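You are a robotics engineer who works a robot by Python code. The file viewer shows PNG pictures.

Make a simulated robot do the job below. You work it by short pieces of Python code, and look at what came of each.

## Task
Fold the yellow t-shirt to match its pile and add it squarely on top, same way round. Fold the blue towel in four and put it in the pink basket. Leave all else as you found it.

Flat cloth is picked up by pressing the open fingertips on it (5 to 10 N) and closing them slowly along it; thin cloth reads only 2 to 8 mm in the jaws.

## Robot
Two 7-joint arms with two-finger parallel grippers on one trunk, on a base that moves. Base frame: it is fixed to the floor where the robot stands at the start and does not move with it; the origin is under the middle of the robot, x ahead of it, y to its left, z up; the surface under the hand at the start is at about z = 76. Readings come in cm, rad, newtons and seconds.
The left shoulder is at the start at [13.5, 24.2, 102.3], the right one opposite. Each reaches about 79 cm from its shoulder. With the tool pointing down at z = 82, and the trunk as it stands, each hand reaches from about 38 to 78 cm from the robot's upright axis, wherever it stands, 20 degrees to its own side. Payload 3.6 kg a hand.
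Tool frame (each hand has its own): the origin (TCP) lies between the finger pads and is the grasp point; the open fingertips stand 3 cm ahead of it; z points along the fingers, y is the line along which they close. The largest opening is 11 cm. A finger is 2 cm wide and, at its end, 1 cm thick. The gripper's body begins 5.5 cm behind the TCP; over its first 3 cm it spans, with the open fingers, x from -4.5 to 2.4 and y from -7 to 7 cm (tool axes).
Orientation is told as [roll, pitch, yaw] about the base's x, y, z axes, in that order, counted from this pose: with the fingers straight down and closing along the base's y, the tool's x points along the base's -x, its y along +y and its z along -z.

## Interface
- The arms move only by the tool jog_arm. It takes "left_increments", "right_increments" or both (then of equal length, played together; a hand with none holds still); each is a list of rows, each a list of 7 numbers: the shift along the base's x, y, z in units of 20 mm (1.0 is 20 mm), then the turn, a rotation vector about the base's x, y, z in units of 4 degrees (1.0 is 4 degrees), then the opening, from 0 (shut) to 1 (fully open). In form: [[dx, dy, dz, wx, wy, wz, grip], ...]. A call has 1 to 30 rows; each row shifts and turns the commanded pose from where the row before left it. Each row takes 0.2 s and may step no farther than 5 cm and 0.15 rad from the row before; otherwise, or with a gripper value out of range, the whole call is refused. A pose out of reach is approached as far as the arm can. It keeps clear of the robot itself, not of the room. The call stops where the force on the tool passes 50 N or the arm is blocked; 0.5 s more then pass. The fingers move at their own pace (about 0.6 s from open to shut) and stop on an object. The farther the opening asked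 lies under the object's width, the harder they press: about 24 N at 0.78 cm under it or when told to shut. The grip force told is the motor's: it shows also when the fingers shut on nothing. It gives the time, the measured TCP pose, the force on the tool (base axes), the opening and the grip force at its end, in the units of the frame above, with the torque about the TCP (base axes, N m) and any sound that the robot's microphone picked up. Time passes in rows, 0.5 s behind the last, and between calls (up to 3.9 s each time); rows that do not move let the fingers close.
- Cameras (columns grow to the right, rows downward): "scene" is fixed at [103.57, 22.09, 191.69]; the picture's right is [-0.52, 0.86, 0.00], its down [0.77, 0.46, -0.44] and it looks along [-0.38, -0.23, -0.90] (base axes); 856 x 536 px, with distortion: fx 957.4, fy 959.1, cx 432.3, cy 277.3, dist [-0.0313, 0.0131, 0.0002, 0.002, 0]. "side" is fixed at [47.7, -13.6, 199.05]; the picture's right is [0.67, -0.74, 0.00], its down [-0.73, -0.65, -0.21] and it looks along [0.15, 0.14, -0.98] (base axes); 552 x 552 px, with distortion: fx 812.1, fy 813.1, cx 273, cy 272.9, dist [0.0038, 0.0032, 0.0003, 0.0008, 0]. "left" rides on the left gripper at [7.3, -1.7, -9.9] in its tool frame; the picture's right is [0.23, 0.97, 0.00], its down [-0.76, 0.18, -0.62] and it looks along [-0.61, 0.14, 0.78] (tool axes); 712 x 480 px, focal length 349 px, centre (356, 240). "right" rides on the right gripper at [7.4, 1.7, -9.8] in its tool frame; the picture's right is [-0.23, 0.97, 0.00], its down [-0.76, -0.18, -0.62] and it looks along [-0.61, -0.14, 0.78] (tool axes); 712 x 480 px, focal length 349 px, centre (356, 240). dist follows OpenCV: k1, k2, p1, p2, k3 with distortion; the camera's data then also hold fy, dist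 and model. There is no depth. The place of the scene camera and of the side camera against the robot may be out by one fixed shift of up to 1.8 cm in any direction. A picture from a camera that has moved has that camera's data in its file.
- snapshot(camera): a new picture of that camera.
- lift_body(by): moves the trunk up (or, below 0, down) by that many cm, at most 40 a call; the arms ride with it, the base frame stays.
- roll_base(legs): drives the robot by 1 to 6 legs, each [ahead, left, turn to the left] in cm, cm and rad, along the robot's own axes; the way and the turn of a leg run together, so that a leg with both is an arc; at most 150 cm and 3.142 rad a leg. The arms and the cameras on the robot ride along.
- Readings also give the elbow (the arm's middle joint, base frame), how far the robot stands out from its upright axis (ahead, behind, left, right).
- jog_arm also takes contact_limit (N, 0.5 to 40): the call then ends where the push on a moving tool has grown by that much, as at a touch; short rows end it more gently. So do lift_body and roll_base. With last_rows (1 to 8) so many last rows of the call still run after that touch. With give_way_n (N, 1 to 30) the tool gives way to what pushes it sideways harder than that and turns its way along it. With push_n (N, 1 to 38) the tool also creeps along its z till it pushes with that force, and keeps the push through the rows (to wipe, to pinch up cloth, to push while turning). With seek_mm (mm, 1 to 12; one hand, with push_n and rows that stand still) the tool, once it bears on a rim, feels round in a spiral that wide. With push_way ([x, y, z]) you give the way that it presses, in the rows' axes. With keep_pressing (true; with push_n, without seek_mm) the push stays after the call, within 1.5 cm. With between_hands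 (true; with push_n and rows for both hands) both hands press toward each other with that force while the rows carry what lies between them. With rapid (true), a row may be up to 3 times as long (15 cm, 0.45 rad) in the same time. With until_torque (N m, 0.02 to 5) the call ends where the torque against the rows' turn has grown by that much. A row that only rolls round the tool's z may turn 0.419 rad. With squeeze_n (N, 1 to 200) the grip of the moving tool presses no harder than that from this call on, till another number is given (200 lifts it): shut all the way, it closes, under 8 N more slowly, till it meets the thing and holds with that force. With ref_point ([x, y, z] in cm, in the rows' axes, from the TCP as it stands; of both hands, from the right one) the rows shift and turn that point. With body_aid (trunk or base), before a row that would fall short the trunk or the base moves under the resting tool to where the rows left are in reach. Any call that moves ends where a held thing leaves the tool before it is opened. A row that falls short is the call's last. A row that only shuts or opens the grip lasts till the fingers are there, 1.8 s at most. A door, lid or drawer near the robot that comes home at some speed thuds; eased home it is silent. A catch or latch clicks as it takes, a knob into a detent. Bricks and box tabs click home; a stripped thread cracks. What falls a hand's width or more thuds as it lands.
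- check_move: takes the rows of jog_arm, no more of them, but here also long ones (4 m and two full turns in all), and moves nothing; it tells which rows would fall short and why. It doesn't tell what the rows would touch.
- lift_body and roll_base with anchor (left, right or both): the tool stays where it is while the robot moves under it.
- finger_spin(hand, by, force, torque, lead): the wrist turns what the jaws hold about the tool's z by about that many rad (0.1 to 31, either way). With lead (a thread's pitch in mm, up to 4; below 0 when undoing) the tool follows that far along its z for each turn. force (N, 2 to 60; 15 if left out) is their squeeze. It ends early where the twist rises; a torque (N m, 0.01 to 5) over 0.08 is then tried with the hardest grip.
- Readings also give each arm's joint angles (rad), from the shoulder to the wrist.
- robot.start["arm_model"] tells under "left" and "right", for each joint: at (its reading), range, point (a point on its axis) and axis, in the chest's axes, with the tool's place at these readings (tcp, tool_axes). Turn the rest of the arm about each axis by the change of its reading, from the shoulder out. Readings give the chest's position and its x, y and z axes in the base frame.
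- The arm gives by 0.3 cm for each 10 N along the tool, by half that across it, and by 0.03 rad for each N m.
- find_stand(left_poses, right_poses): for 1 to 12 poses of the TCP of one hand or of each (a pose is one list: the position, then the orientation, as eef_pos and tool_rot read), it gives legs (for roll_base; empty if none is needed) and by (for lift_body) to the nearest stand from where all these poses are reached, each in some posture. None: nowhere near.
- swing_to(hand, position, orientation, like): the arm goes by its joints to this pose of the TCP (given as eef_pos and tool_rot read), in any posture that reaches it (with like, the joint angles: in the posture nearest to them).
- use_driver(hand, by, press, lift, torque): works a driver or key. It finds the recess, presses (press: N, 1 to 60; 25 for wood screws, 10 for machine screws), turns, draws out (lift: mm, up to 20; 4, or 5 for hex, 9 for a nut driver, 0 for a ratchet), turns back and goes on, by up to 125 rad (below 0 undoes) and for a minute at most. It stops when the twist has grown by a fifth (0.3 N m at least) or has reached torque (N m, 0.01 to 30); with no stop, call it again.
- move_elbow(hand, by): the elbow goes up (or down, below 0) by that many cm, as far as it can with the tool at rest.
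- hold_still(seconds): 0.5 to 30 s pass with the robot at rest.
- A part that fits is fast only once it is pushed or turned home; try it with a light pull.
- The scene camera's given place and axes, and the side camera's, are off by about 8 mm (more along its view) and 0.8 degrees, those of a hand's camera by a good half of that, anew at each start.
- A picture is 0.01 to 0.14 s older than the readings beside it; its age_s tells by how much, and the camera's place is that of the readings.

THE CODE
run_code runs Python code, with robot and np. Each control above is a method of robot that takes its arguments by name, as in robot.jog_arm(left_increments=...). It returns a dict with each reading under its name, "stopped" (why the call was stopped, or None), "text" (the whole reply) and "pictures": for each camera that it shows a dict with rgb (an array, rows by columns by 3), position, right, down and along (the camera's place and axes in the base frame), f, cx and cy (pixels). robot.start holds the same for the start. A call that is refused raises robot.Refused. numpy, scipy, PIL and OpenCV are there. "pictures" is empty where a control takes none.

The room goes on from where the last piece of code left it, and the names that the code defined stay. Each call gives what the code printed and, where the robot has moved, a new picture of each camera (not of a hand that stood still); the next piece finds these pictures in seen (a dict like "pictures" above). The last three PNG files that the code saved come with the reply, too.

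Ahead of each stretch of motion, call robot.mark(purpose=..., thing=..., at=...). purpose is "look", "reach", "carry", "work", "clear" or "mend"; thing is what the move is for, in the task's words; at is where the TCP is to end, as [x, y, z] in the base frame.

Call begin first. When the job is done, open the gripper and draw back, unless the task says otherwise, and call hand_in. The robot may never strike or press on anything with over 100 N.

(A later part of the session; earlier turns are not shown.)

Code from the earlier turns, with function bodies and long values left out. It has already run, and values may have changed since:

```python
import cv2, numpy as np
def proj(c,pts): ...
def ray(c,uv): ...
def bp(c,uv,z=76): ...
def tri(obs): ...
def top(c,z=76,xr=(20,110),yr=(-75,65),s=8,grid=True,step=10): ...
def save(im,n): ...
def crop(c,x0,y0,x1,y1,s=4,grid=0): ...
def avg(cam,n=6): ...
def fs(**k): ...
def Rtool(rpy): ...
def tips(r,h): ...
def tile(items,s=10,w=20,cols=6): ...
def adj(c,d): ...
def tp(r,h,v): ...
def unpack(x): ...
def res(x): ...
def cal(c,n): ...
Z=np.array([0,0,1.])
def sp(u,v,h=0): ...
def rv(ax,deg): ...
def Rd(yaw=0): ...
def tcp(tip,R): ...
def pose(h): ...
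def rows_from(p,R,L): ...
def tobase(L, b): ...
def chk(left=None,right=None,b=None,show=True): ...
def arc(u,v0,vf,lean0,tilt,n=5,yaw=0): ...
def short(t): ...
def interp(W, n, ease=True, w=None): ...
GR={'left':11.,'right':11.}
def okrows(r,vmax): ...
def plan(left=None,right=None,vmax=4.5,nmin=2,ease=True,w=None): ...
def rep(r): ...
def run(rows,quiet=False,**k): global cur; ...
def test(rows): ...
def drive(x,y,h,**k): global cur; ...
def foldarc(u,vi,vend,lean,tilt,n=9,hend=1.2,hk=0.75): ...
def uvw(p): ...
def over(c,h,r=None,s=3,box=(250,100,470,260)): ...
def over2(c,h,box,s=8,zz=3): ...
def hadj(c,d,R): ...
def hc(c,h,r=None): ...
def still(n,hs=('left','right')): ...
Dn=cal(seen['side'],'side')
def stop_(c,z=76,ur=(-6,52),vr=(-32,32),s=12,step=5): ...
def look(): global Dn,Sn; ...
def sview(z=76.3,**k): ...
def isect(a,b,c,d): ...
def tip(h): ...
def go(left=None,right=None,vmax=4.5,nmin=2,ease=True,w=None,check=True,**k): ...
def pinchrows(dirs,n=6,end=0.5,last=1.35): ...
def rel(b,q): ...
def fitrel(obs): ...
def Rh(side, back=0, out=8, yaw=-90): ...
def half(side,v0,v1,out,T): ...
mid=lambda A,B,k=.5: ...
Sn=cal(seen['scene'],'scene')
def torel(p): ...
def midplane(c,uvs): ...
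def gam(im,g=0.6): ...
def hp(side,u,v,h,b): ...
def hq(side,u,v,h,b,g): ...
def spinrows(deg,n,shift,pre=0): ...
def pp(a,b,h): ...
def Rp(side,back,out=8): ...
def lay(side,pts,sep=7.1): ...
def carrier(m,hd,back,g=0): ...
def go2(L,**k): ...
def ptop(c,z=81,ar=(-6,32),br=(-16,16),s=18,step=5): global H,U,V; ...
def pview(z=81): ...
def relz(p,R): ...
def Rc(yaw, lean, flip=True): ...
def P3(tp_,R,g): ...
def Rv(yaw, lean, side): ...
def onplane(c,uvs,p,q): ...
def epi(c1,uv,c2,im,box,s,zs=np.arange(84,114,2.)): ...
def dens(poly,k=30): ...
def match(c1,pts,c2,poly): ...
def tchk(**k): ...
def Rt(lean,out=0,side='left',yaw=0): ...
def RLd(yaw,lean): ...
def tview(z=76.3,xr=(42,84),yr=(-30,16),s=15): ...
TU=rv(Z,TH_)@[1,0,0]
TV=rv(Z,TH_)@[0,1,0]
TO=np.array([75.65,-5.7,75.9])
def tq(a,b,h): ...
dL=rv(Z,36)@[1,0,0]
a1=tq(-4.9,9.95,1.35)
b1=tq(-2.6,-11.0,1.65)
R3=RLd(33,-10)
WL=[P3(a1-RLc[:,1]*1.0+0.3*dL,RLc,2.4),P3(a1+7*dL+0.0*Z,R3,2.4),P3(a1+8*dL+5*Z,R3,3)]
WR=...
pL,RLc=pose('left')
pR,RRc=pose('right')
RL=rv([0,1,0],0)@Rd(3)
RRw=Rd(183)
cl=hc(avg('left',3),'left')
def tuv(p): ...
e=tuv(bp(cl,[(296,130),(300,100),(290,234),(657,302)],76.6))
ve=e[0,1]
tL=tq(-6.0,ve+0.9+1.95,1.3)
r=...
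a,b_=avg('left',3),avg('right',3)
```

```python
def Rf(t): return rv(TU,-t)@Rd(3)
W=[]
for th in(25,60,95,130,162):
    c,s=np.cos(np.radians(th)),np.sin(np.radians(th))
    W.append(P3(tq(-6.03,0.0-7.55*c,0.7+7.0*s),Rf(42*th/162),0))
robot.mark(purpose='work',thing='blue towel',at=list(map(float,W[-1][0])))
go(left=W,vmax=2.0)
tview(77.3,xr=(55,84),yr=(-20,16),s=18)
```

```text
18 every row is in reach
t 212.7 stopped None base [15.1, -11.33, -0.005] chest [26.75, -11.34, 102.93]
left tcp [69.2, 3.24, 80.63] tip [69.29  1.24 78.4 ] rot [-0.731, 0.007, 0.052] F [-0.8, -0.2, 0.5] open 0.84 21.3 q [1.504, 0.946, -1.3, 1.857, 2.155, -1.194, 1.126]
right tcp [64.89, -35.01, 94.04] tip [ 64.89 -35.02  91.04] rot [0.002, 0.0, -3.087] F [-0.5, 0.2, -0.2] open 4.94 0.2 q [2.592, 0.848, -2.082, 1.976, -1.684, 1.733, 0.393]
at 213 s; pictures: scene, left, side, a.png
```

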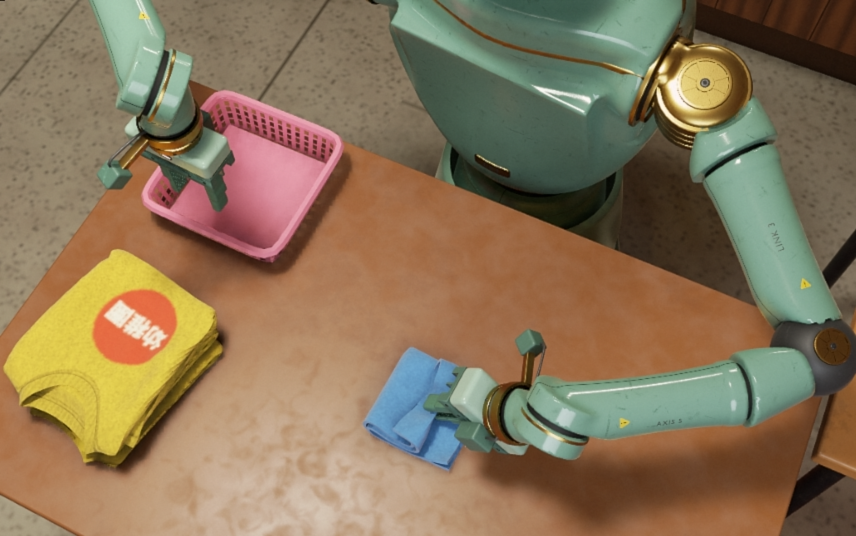

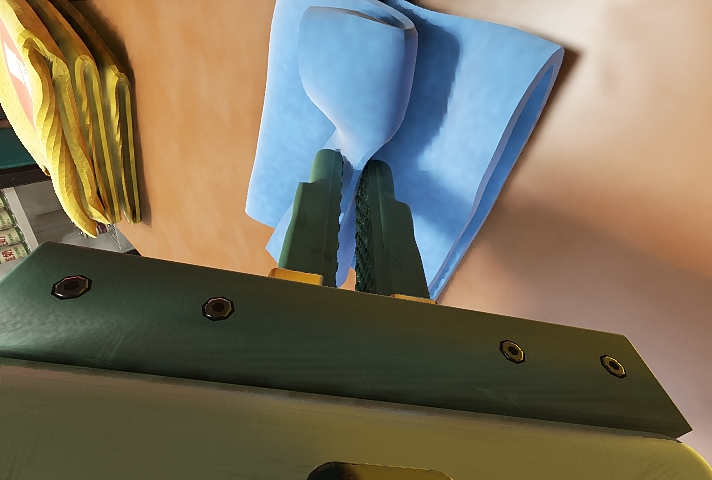

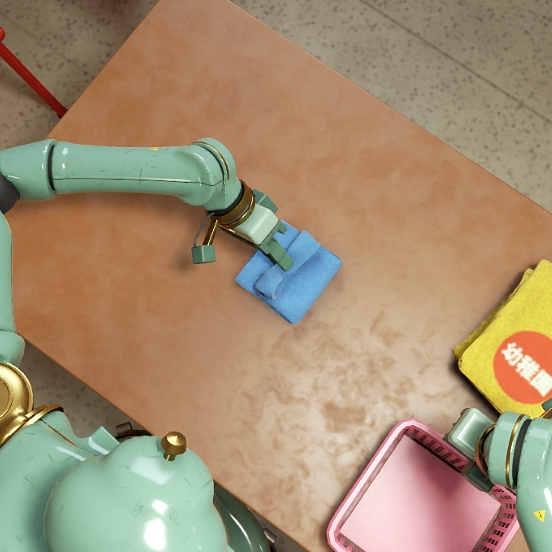

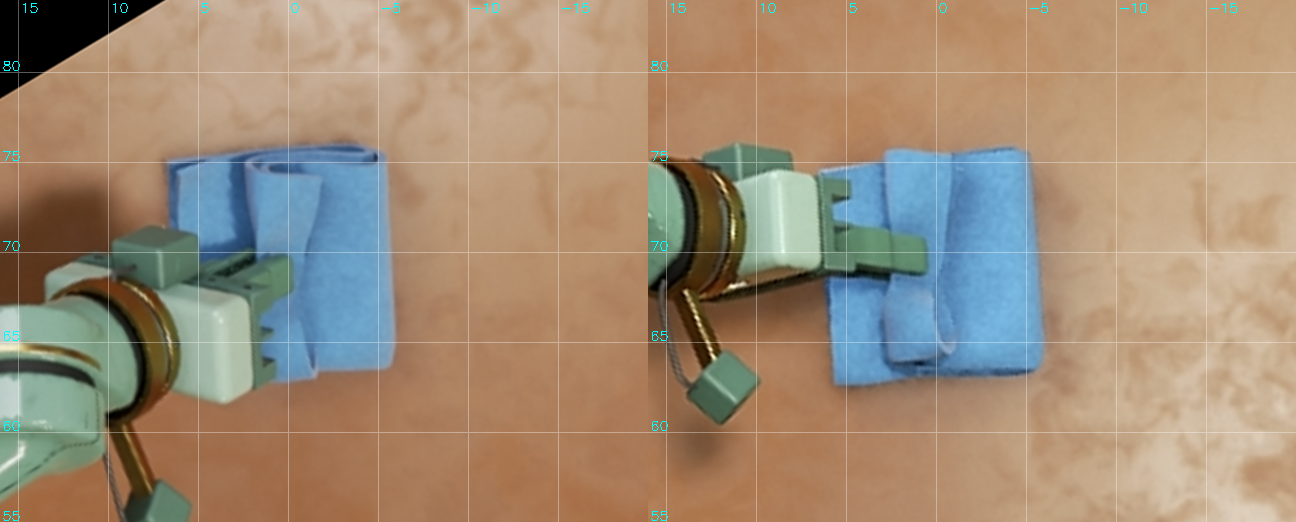

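```python
pL,RLc=pose('left'); t0=tip('left'); GR['left']=0.85
W=[P3(t0-RLc[:,1]*1.1+0.4*TV-0.1*Z,RLc,3.0),P3(tq(-6.03,14.5,2.3),Rf(10),3.0),P3(tq(-6.03,19,9),Rf(5),4)]
robot.mark(purpose='clear',thing='blue towel',at=list(map(float,W[-1][0])))
go(left=W,nmin=14,w=np.array([1,1.9,1.1]),squeeze_n=200)
tview(77.3,xr=(55,84),yr=(-20,16),s=18)
```

```text
14 every row is in reach
t 216.0 stopped None base [15.1, -11.33, -0.005] chest [26.75, -11.34, 102.93]
left tcp [68.64, 13.29, 87.82] tip [68.66 13.02 84.83] rot [-0.091, -0.002, 0.05] F [-0.5, 0.1, -0.1] open 4.0 0.1 q [1.991, 0.955, -1.545, 1.883, 2.32, -1.915, 1.609]
right tcp [64.89, -35.0, 94.03] tip [ 64.89 -35.01  91.03] rot [0.002, 0.0, -3.087] F [-0.1, 0.2, -0.3] open 4.94 0.0 q [2.592, 0.848, -2.082, 1.976, -1.684, 1.733, 0.393]
at 216 s; pictures: scene, left, side, a.png
```

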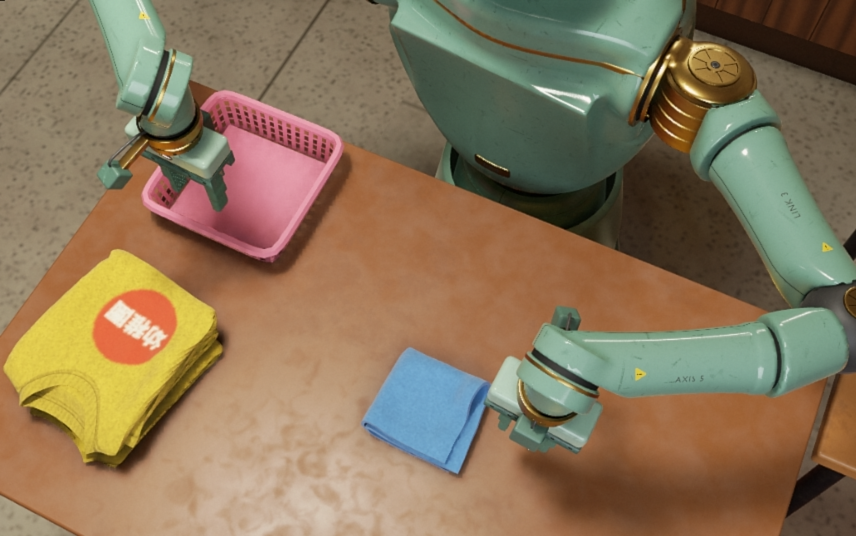

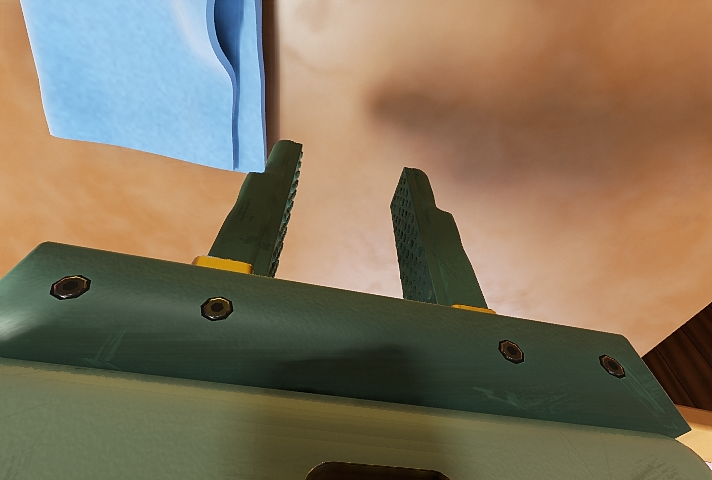

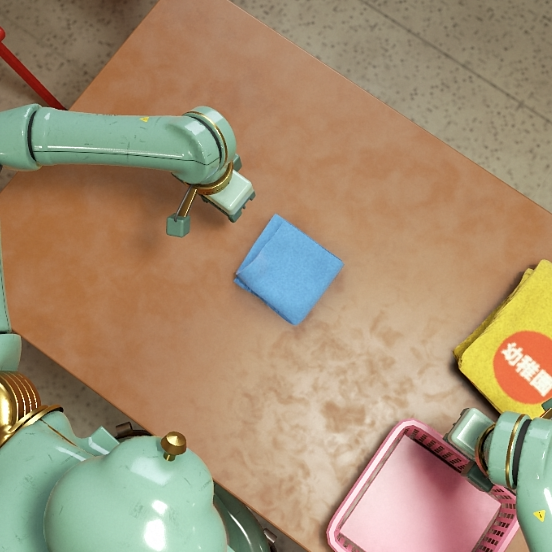

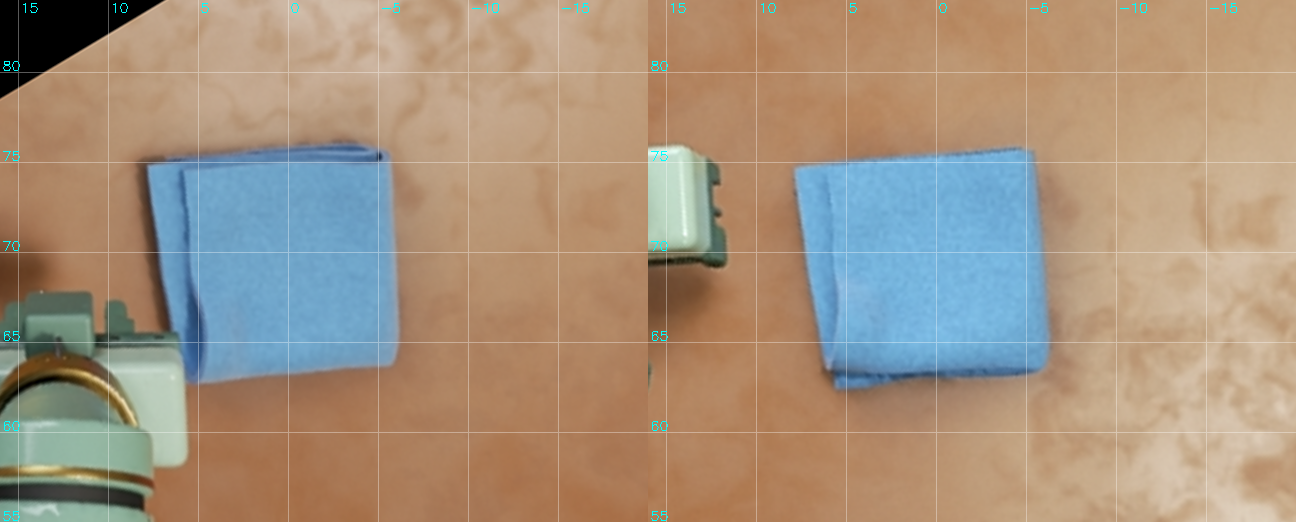

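```python
pR,RRc=pose('right'); RP=rv(TU,10)@Rd(183)
tR=tq(-5.7,1.3,5.0)
robot.mark(purpose='reach',thing='blue towel',at=list(map(float,tcp(tR-3.8*Z,RP))))
go(right=[P3([68.5,-14,87],mid(RRc,RP,.7),4.2),P3(tR,RP,4.1)])
cr=hc(avg('right',3),'right'); save(over(cr,'right',s=3,box=(120,0,500,260)),'a.png')
```

```text
11 every row is in reach
t 218.7 stopped None base [15.1, -11.33, -0.005] chest [26.74, -11.33, 102.95]
left tcp [68.67, 13.26, 87.87] tip [68.69 12.99 84.88] rot [-0.091, -0.002, 0.05] F [-0.4, -0.3, -0.1] open 4.0 0.1 q [1.991, 0.953, -1.545, 1.881, 2.32, -1.915, 1.609]
right tcp [69.98, -5.17, 83.87] tip [69.93 -4.65 80.92] rot [-0.174, -0.009, -3.09] F [0.0, 0.7, 0.2] open 4.14 0.1 q [2.122, 0.052, -1.866, 1.391, -1.618, 1.396, 0.798]
at 219 s; pictures: scene, right, side, a.png
```

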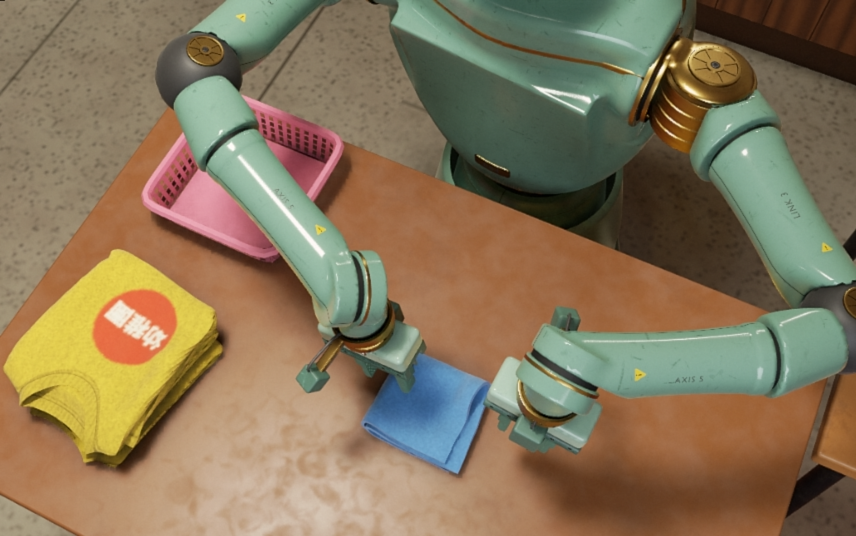

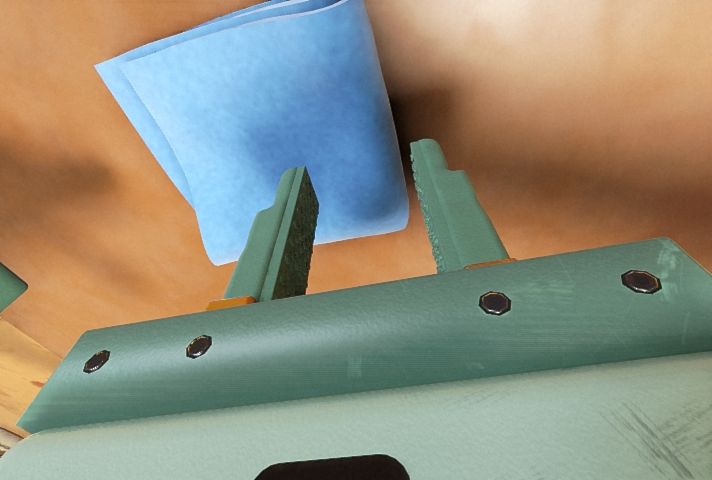

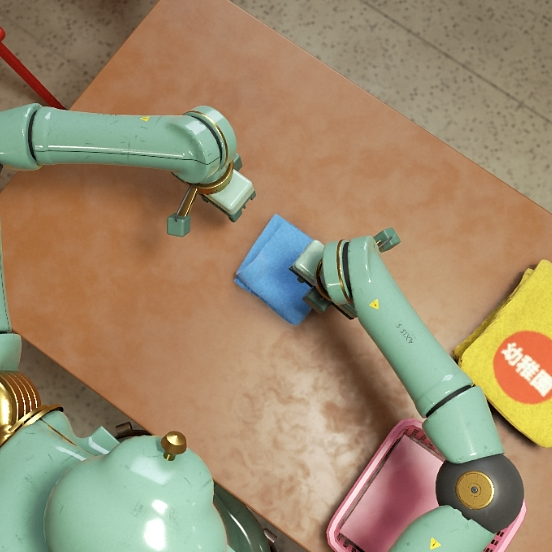

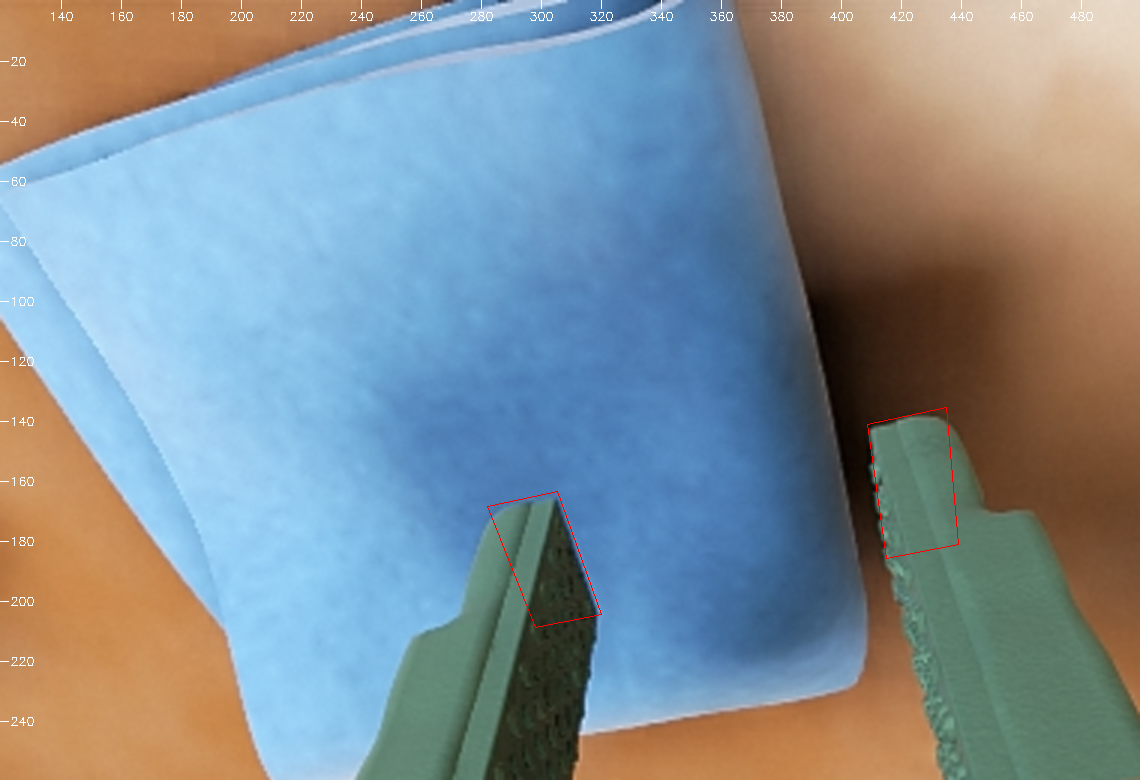

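```python
e=tuv(bp(cr,[(366,5),(391,110),(408,205),(370,235),(300,15)],77.3)); print(e,tuv(tip('right')))
ve=e[1,1]
tR=tq(-5.8,ve-0.7+2.05,1.7)
go(right=[P3(tR,RP,4.1)],nmin=4,quiet=True)
r=run(still(6,('right',)),push_n=7,push_way=[0,0,-1])
if r['right_force'][2]>4:
    r=run(pinchrows({'right':TV*1.1},n=6,last=2.1,end=1.3),push_n=7,push_way=[0,0,-1],squeeze_n=22)
print(tuv(tip('right')))
```

```text
[[ -0.39   0.56   1.4 ]
 [ -4.55   0.28   1.4 ]
 [ -9.89   0.22   1.4 ]
 [-11.84   2.78   1.4 ]
 [ -0.16   3.26   1.4 ]] [[-5.66  1.35  5.02]]
4 every row is in reach
t 221.5 stopped None base [15.1, -11.33, -0.005] chest [26.71, -11.33, 102.95]
left tcp [68.64, 13.28, 87.86] tip [68.66 13.   84.87] rot [-0.093, -0.002, 0.05] F [-0.4, -0.3, -0.2] open 4.0 0.1 q [1.99, 0.953, -1.545, 1.881, 2.32, -1.915, 1.609]
right tcp [69.8, -4.97, 79.86] tip [69.79 -4.43 76.91] rot [-0.18, 0.005, -3.089] F [-0.2, 0.5, 5.2] open 4.15 0.4 q [2.051, 0.045, -1.899, 1.401, -1.67, 1.312, 0.853]
t 223.3 stopped None base [15.1, -11.33, -0.005] chest [26.68, -11.35, 102.96]
left tcp [68.63, 13.26, 87.87] tip [68.65 12.99 84.88] rot [-0.091, -0.002, 0.05] F [-0.3, -0.3, -0.2] open 4.0 0.0 q [1.99, 0.953, -1.545, 1.881, 2.32, -1.915, 1.609]
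right tcp [69.75, -3.53, 80.11] tip [69.75 -3.   77.16] rot [-0.178, 0.009, -3.096] F [0.0, -1.9, 9.1] open 1.14 23.1 q [2.049, 0.002, -1.892, 1.36, -1.667, 1.323, 0.86]
[[-5.75  3.01  1.26]]
at 223 s; pictures: scene, right, side
```

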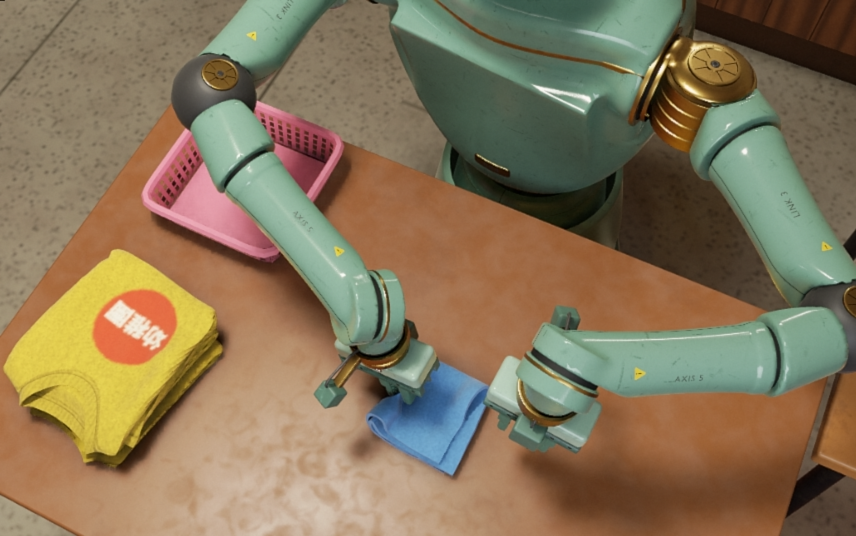

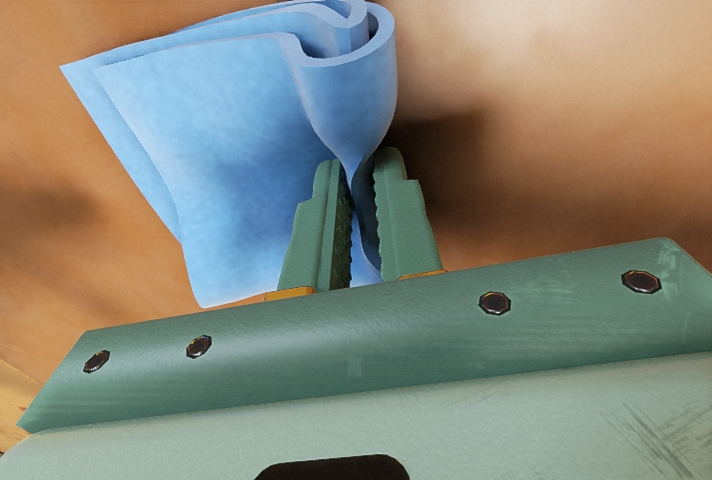

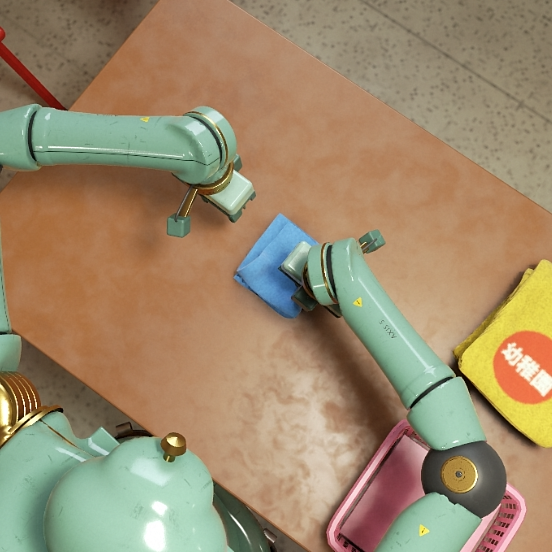

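```python
BU=rv(Z,5.7)@[1,0,0]; BV=rv(Z,5.7)@[0,1,0]; BO=np.array([54.55,-37.9,76.3])
def bq(a,b,h): return BO+a*BU+b*BV+h*Z
def Rb(t): return rv(BU,t)@Rd(185.7)
t0=tip('right'); pR,RRc=pose('right')
robot.mark(purpose='carry',thing='blue towel',at=list(map(float,tcp(bq(0.3,-3.5,1.3),Rb(14)))))
print(short(chk(right=[P3(bq(0.3,3,17),Rb(38),0),P3(bq(0.3,2,11),Rb(38),0),P3(bq(0.3,-2,5),Rb(28),0),P3(bq(0.3,-3.5,1.3),Rb(14),0)],show=False)))
go(right=[P3(t0+np.array([0,-1,6]),rv(TU,8)@RRc,0),P3([65,-14,92.5],Rb(30),0),P3(bq(0.3,3,17),Rb(38),0)],vmax=3)
cur=robot.hold_still(seconds=0.8)
look(); cr=hc(avg('right',3),'right')
save(np.hstack([gam(crop(Sn,130,60,360,290,3,20),.8),gam(crop(Dn,322,322,552,552,3,20),.8)]),'a.png')
```

```text
OK
24 every row is in reach
t 228.7 stopped None base [15.1, -11.33, -0.005] chest [26.73, -11.33, 102.97]
left tcp [68.67, 13.28, 87.84] tip [68.69 13.   84.85] rot [-0.093, -0.002, 0.05] F [-0.3, -0.2, -0.2] open 4.0 0.0 q [1.99, 0.953, -1.545, 1.881, 2.318, -1.913, 1.609]
right tcp [54.65, -36.65, 95.29] tip [ 54.46 -34.81  92.93] rot [-0.663, 0.0, -3.037] F [-0.2, 1.7, 0.8] open 0.85 23.6 q [2.176, 1.471, -1.566, 2.25, -1.337, 1.602, 0.206]
at 230 s; pictures: scene, right, side, a.png
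```

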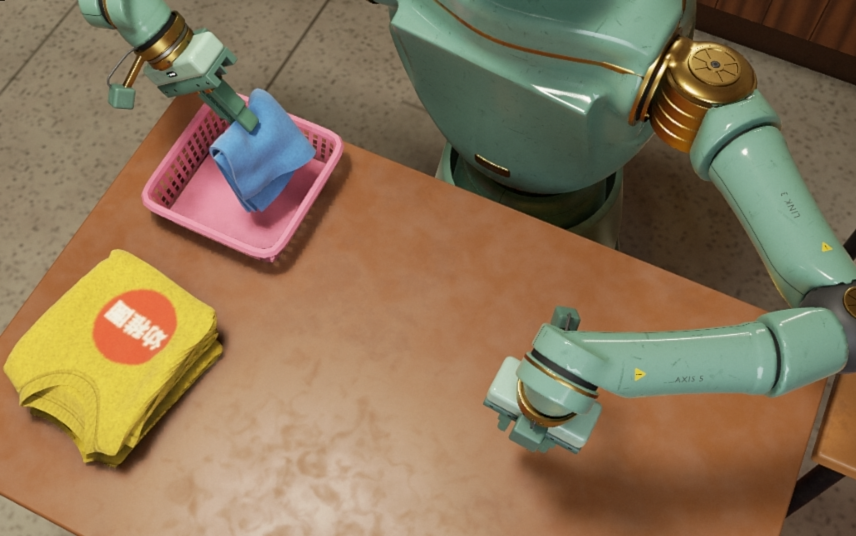

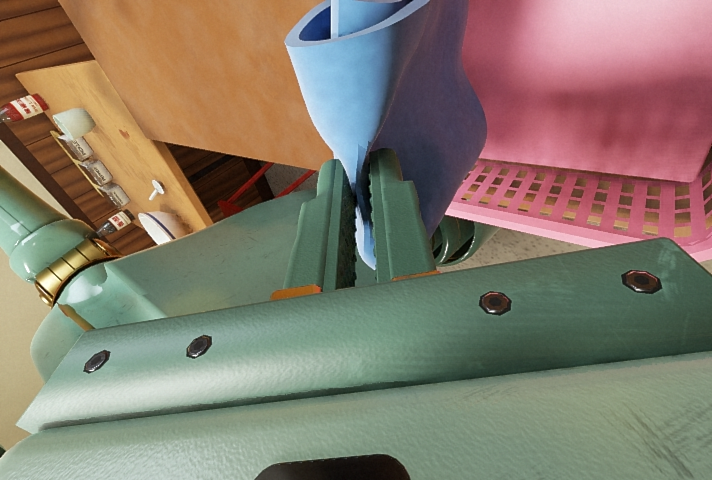

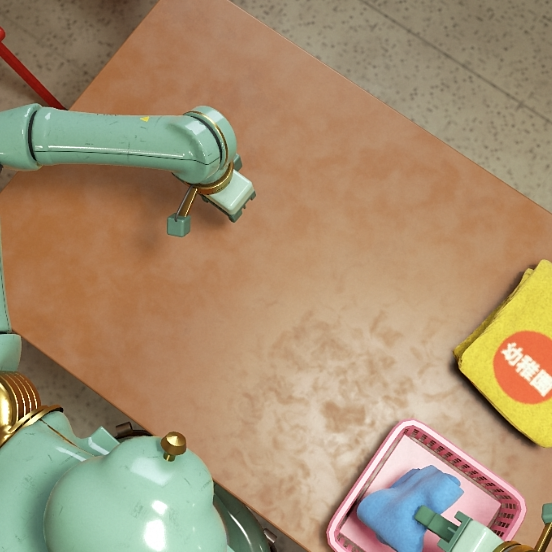

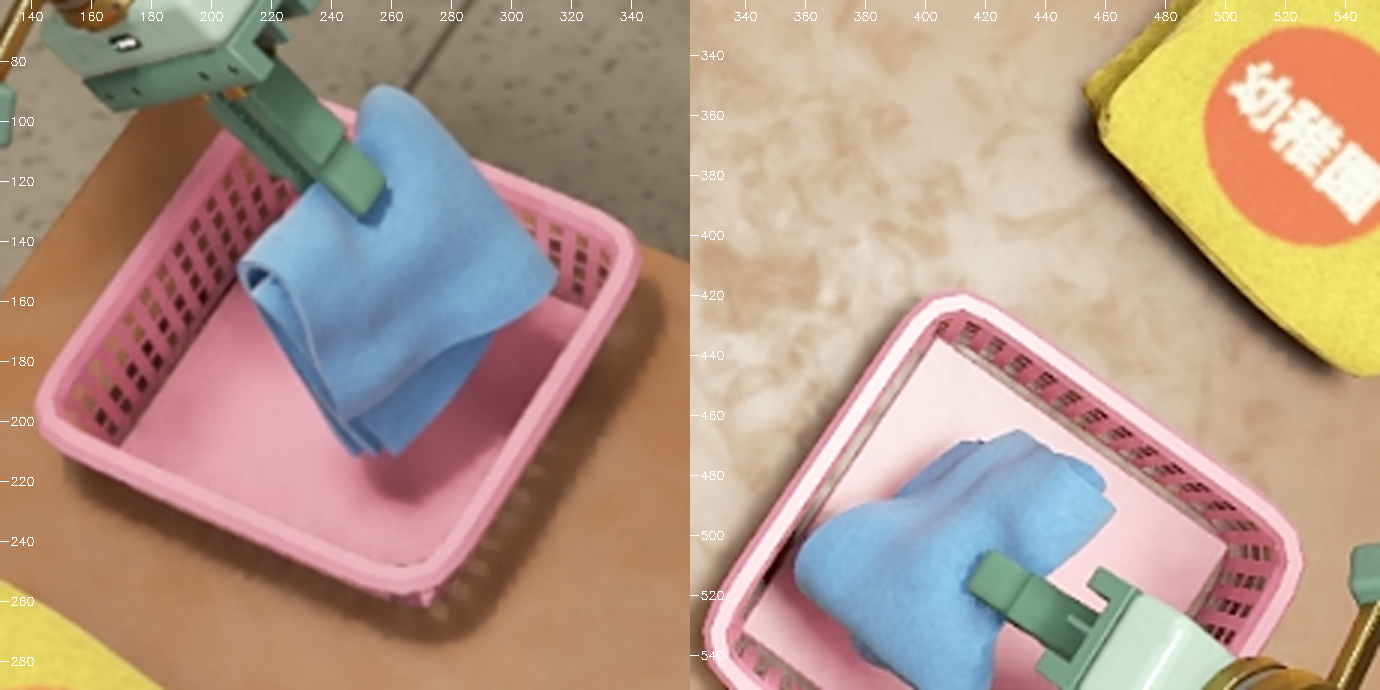

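```python
look()
print(pose('right'), tip('right'), GR)
print(bq(0.3,3,17), BU, BV, BO)
print(Rb(38))
```

```text
(array([ 54.66, -36.64,  95.29]), array([[ 0.99,  0.08, -0.06],
       [ 0.1 , -0.78,  0.61],
       [ 0.  , -0.62, -0.79]])) [ 54.47 -34.8   92.93] {'left': 4.0, 'right': 0.0}
[ 54.55 -34.89  93.3 ] [1.  0.1 0. ] [-0.1  1.   0. ] [ 54.55 -37.9   76.3 ]
[[ 1.    0.08 -0.06]
 [ 0.1  -0.78  0.61]
 [-0.   -0.62 -0.79]]
at 230 s; pictures: none, as the robot has not moved
```

```python
from PIL import Image
S=avg('scene',4); D=avg('side',4); R_=avg('right',3)
Image.fromarray(S['rgb']).save('s.png'); Image.fromarray(D['rgb']).save('d.png'); Image.fromarray(R_['rgb']).save('r.png')
```

```text
at 230 s; pictures: s.png, d.png, r.png
```

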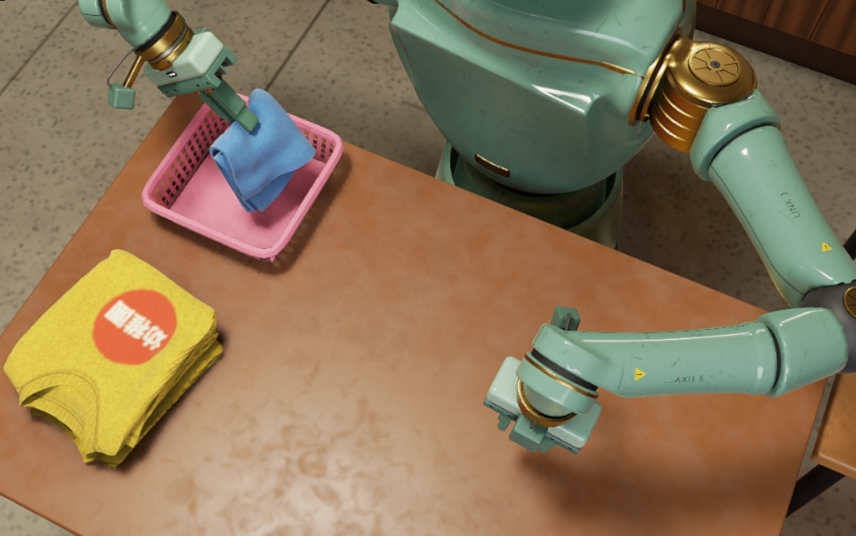

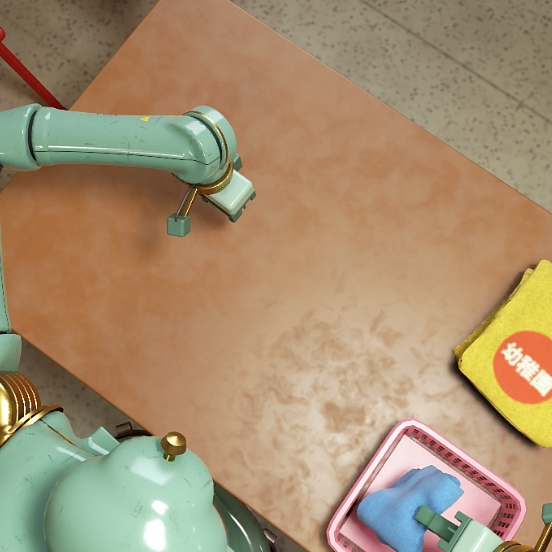

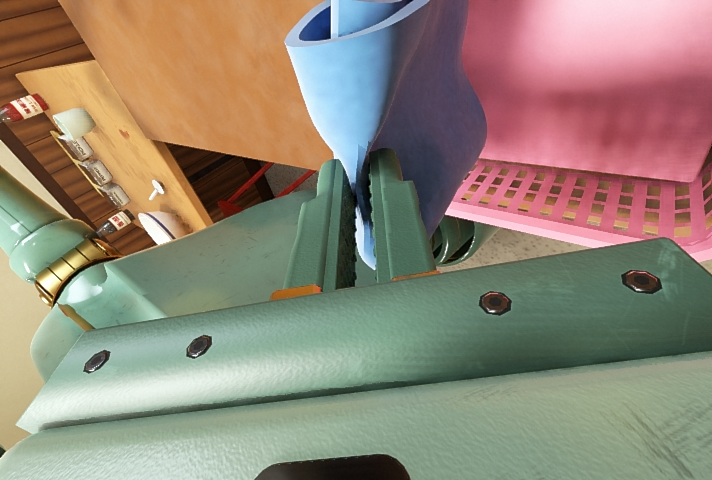

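```python
a=gam(crop(Sn,130,70,360,280,4,20),0.8); b=gam(crop(Dn,320,400,552,552,4,20),0.8)
save(a,'a.png'); save(b,'b.png')
for h in (0,5,10,17):
  for v in (-8.5,0,5,8.5):
    print(h,v,proj(Sn,[bq(6,v,h),bq(-6,v,h)]).round(0).tolist(),proj(Dn,[bq(6,v,h),bq(-6,v,h)]).round(0).tolist())
```

```text
0 -8.5 [[175.0, 200.0], [219.0, 136.0]] [[492.0, 518.0], [447.0, 589.0]]
0 0 [[227.0, 222.0], [270.0, 156.0]] [[443.0, 482.0], [397.0, 552.0]]
0 5 [[258.0, 236.0], [300.0, 169.0]] [[414.0, 462.0], [368.0, 531.0]]
0 8.5 [[280.0, 245.0], [322.0, 178.0]] [[394.0, 448.0], [348.0, 516.0]]
5 -8.5 [[166.0, 181.0], [212.0, 115.0]] [[502.0, 521.0], [455.0, 595.0]]
5 0 [[220.0, 203.0], [264.0, 136.0]] [[450.0, 484.0], [403.0, 557.0]]
5 5 [[252.0, 217.0], [296.0, 149.0]] [[421.0, 462.0], [373.0, 535.0]]
5 8.5 [[275.0, 227.0], [318.0, 158.0]] [[400.0, 448.0], [352.0, 519.0]]
10 -8.5 [[157.0, 160.0], [204.0, 93.0]] [[512.0, 524.0], [463.0, 602.0]]
10 0 [[212.0, 183.0], [258.0, 114.0]] [[459.0, 486.0], [409.0, 562.0]]
10 5 [[246.0, 197.0], [291.0, 127.0]] [[427.0, 463.0], [378.0, 539.0]]
10 8.5 [[269.0, 207.0], [314.0, 137.0]] [[406.0, 448.0], [356.0, 523.0]]
17 -8.5 [[142.0, 128.0], [193.0, 59.0]] [[529.0, 530.0], [477.0, 613.0]]
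17 0 [[200.0, 153.0], [250.0, 81.0]] [[471.0, 488.0], [419.0, 570.0]]
17 5 [[236.0, 167.0], [284.0, 95.0]] [[438.0, 464.0], [385.0, 545.0]]
17 8.5 [[261.0, 177.0], [308.0, 104.0]] [[415.0, 448.0], [362.0, 528.0]]
at 230 s; pictures: a.png, b.png
```

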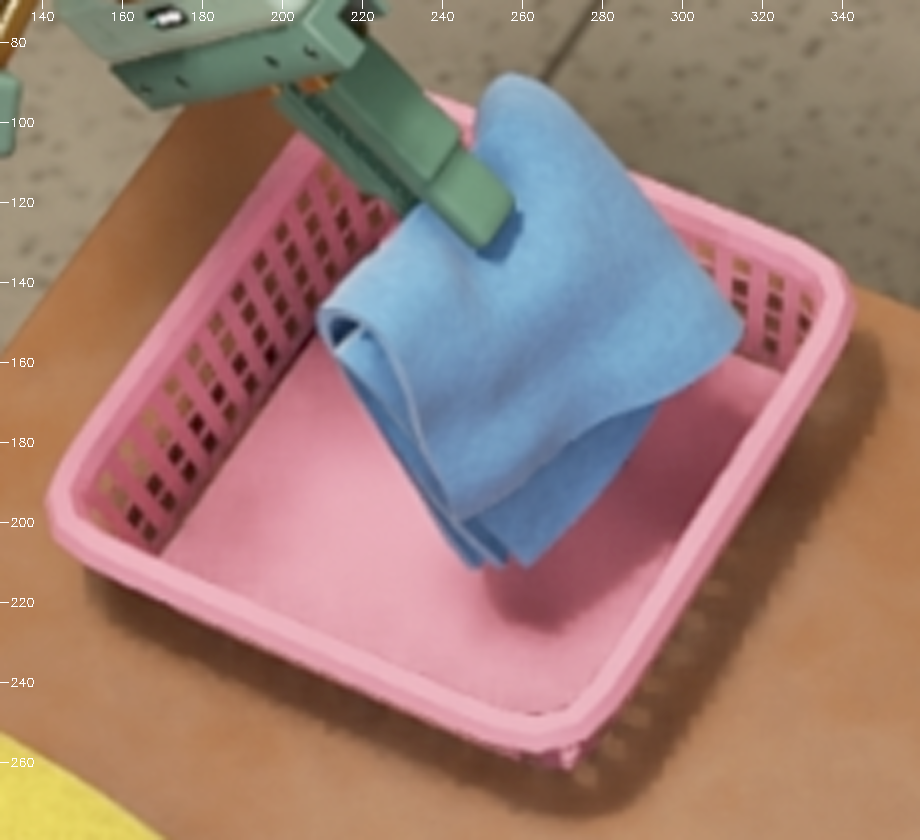

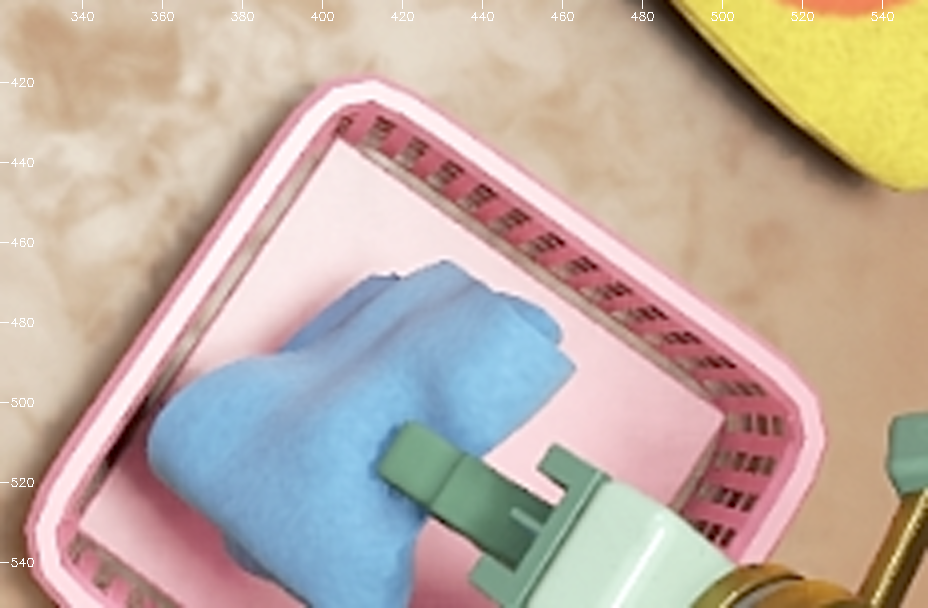

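```python
def inb(p): d=p-BO; return np.array([d@BU,d@BV,d[2]]).round(1)
for nm,s,d in (('top far',(244,199),(431,465)),('bot far',(261,211),(418,468)),('top near',(315,151),(357,510)),('spine far',(210,150),(463,491)),('bot2',(249,211),(445,473))):
    p,e=tri([(Sn,s),(Dn,d)]); print(nm,p.round(1),inb(p),np.round(e,2))
```

```text
top far [ 60.1 -32.8  85.7] [6.1 4.5 9.4] [0.15 0.15]
bot far [ 58.9 -32.1  81.5] [4.9 5.3 5.2] [0.42 0.42]
top near [ 49.1 -29.2  85.3] [-4.6  9.2  9. ] [0.05 0.05]
spine far [ 59.6 -36.7  93.1] [ 5.1  0.7 16.8] [0.07 0.07]
bot2 [ 60.3 -34.4  81.8] [6.1 2.9 5.5] [1.51 1.51]
at 230 s; pictures: none, as the robot has not moved
```

```python
robot.mark(purpose='carry',thing='blue towel',at=list(map(float,tcp(bq(0.0,0.0,7.0),Rb(36)))))
r=go(right=[P3(bq(0.1,3.5,13.0),Rb(40),0),P3(bq(0.0,2.5,10.3),Rb(40),0),P3(bq(0.0,0.0,7.0),Rb(36),0)],vmax=1.6,nmin=8)
look()
a=gam(crop(Sn,130,70,360,280,4,20),0.8); b=gam(crop(Dn,320,400,552,552,4,20),0.8)
save(a,'a.png'); save(b,'b.png'); print(inb(tip('right')))
```

```text
11 every row is in reach
t 232.8 stopped None base [15.1, -11.33, -0.005] chest [26.72, -11.34, 102.97]
left tcp [68.66, 13.27, 87.85] tip [68.68 13.   84.86] rot [-0.091, -0.002, 0.05] F [-0.3, -0.2, 0.0] open 4.0 0.0 q [1.99, 0.953, -1.545, 1.881, 2.318, -1.913, 1.609]
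right tcp [54.83, -39.65, 85.7] tip [ 54.64 -37.9   83.27] rot [-0.628, -0.005, -3.038] F [-0.4, 1.8, 1.1] open 0.85 23.6 q [1.96, 1.55, -1.679, 2.241, -1.457, 1.438, 0.059]
[ 0.1 -0.   7. ]
at 233 s; pictures: scene, right, side, a.png, b.png
```

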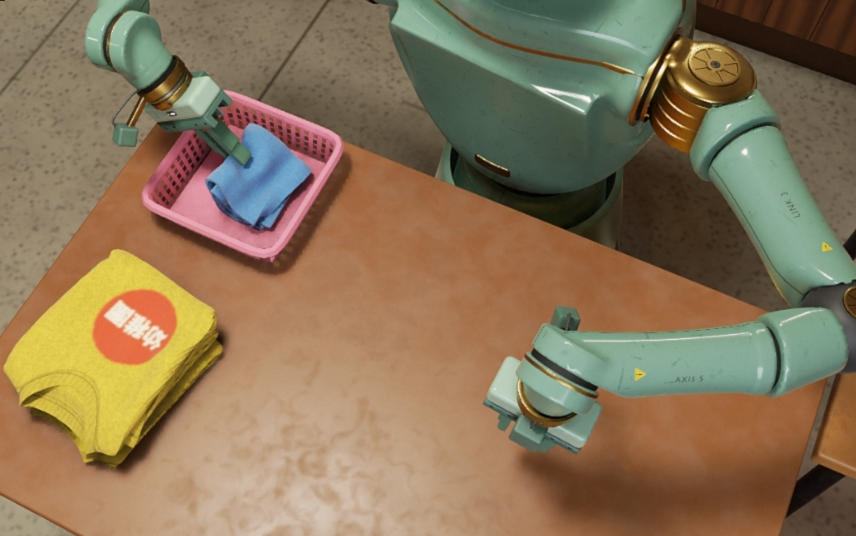

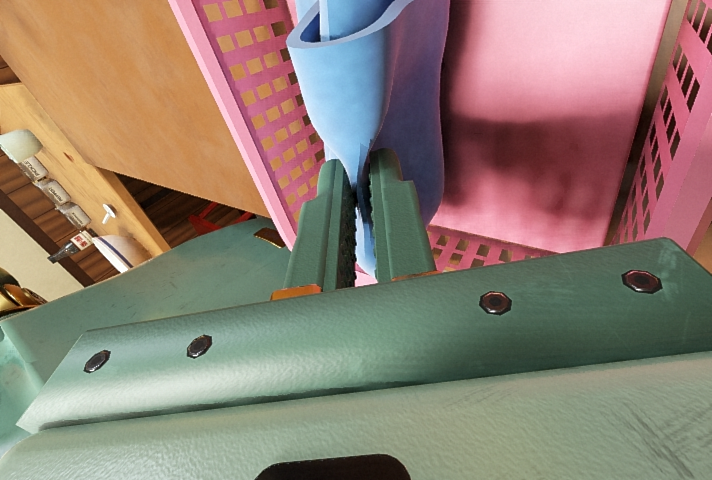

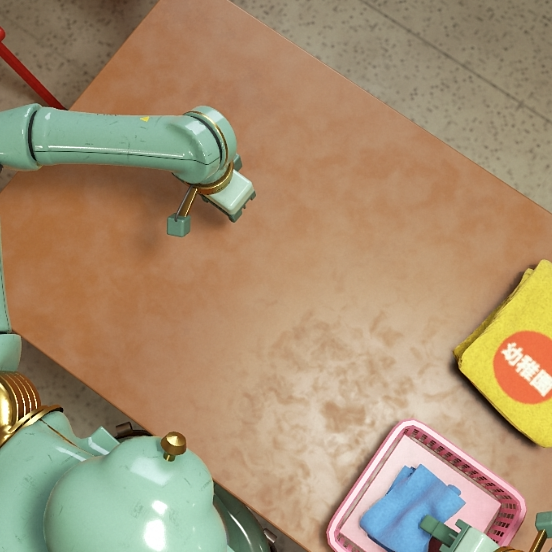

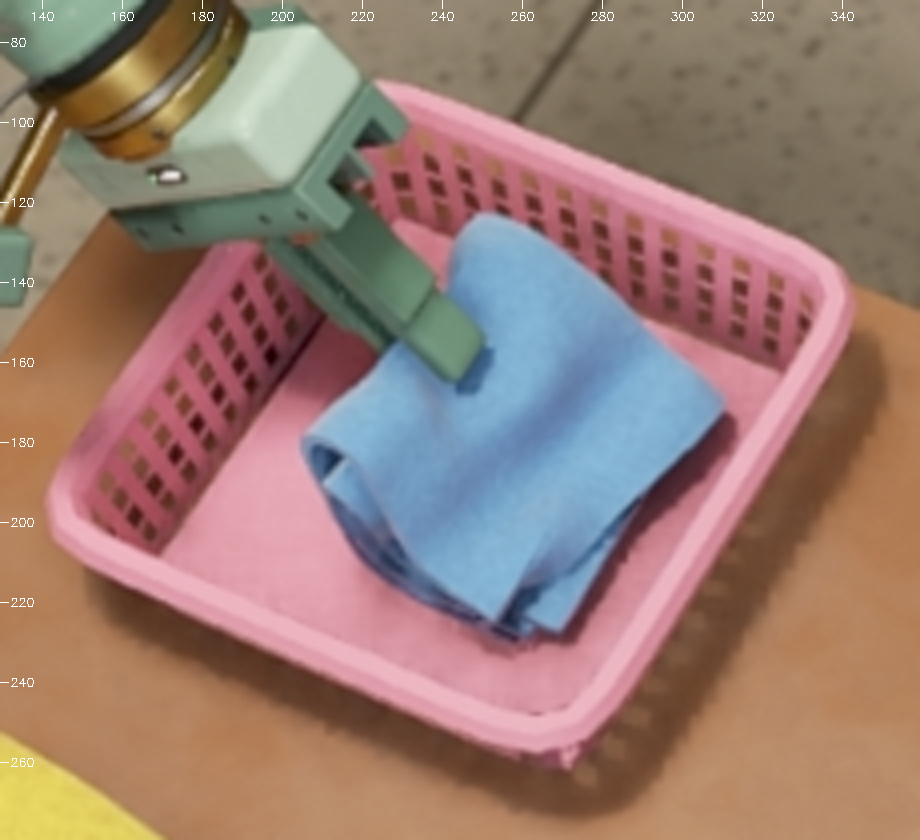

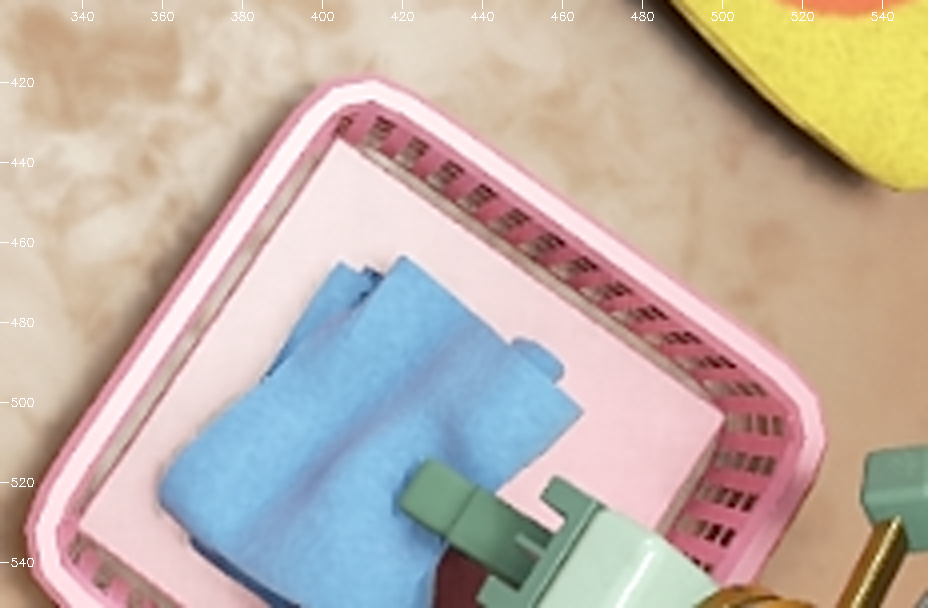

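```python
robot.mark(purpose='carry',thing='blue towel',at=list(map(float,tcp(bq(0.0,-4.2,1.5),Rb(18)))))
r=go(right=[P3(bq(0.0,-2.8,4.2),Rb(29),0),P3(bq(0.0,-4.2,1.5),Rb(18),0)],vmax=1.4,nmin=7)
look()
a=gam(crop(Sn,130,70,360,280,4,20),0.8); b=gam(crop(Dn,320,400,552,552,4,20),0.8)
save(a,'a.png'); save(b,'b.png'); print(inb(tip('right')))
```

```text
8 every row is in reach
t 234.9 stopped None base [15.1, -11.33, -0.005] chest [26.7, -11.33, 102.98]
left tcp [68.65, 13.28, 87.85] tip [68.67 13.   84.86] rot [-0.093, -0.002, 0.05] F [-0.3, -0.2, 0.0] open 4.0 0.1 q [1.99, 0.953, -1.545, 1.881, 2.318, -1.913, 1.607]
right tcp [55.01, -43.02, 80.88] tip [ 54.95 -42.08  78.03] rot [-0.319, 0.01, -3.045] F [0.5, 0.9, 6.2] open 0.84 24.0 q [1.895, 1.525, -1.696, 2.285, -1.843, 1.515, 0.168]
[-0.  -4.2  1.7]
at 235 s; pictures: scene, right, side, a.png, b.png
```

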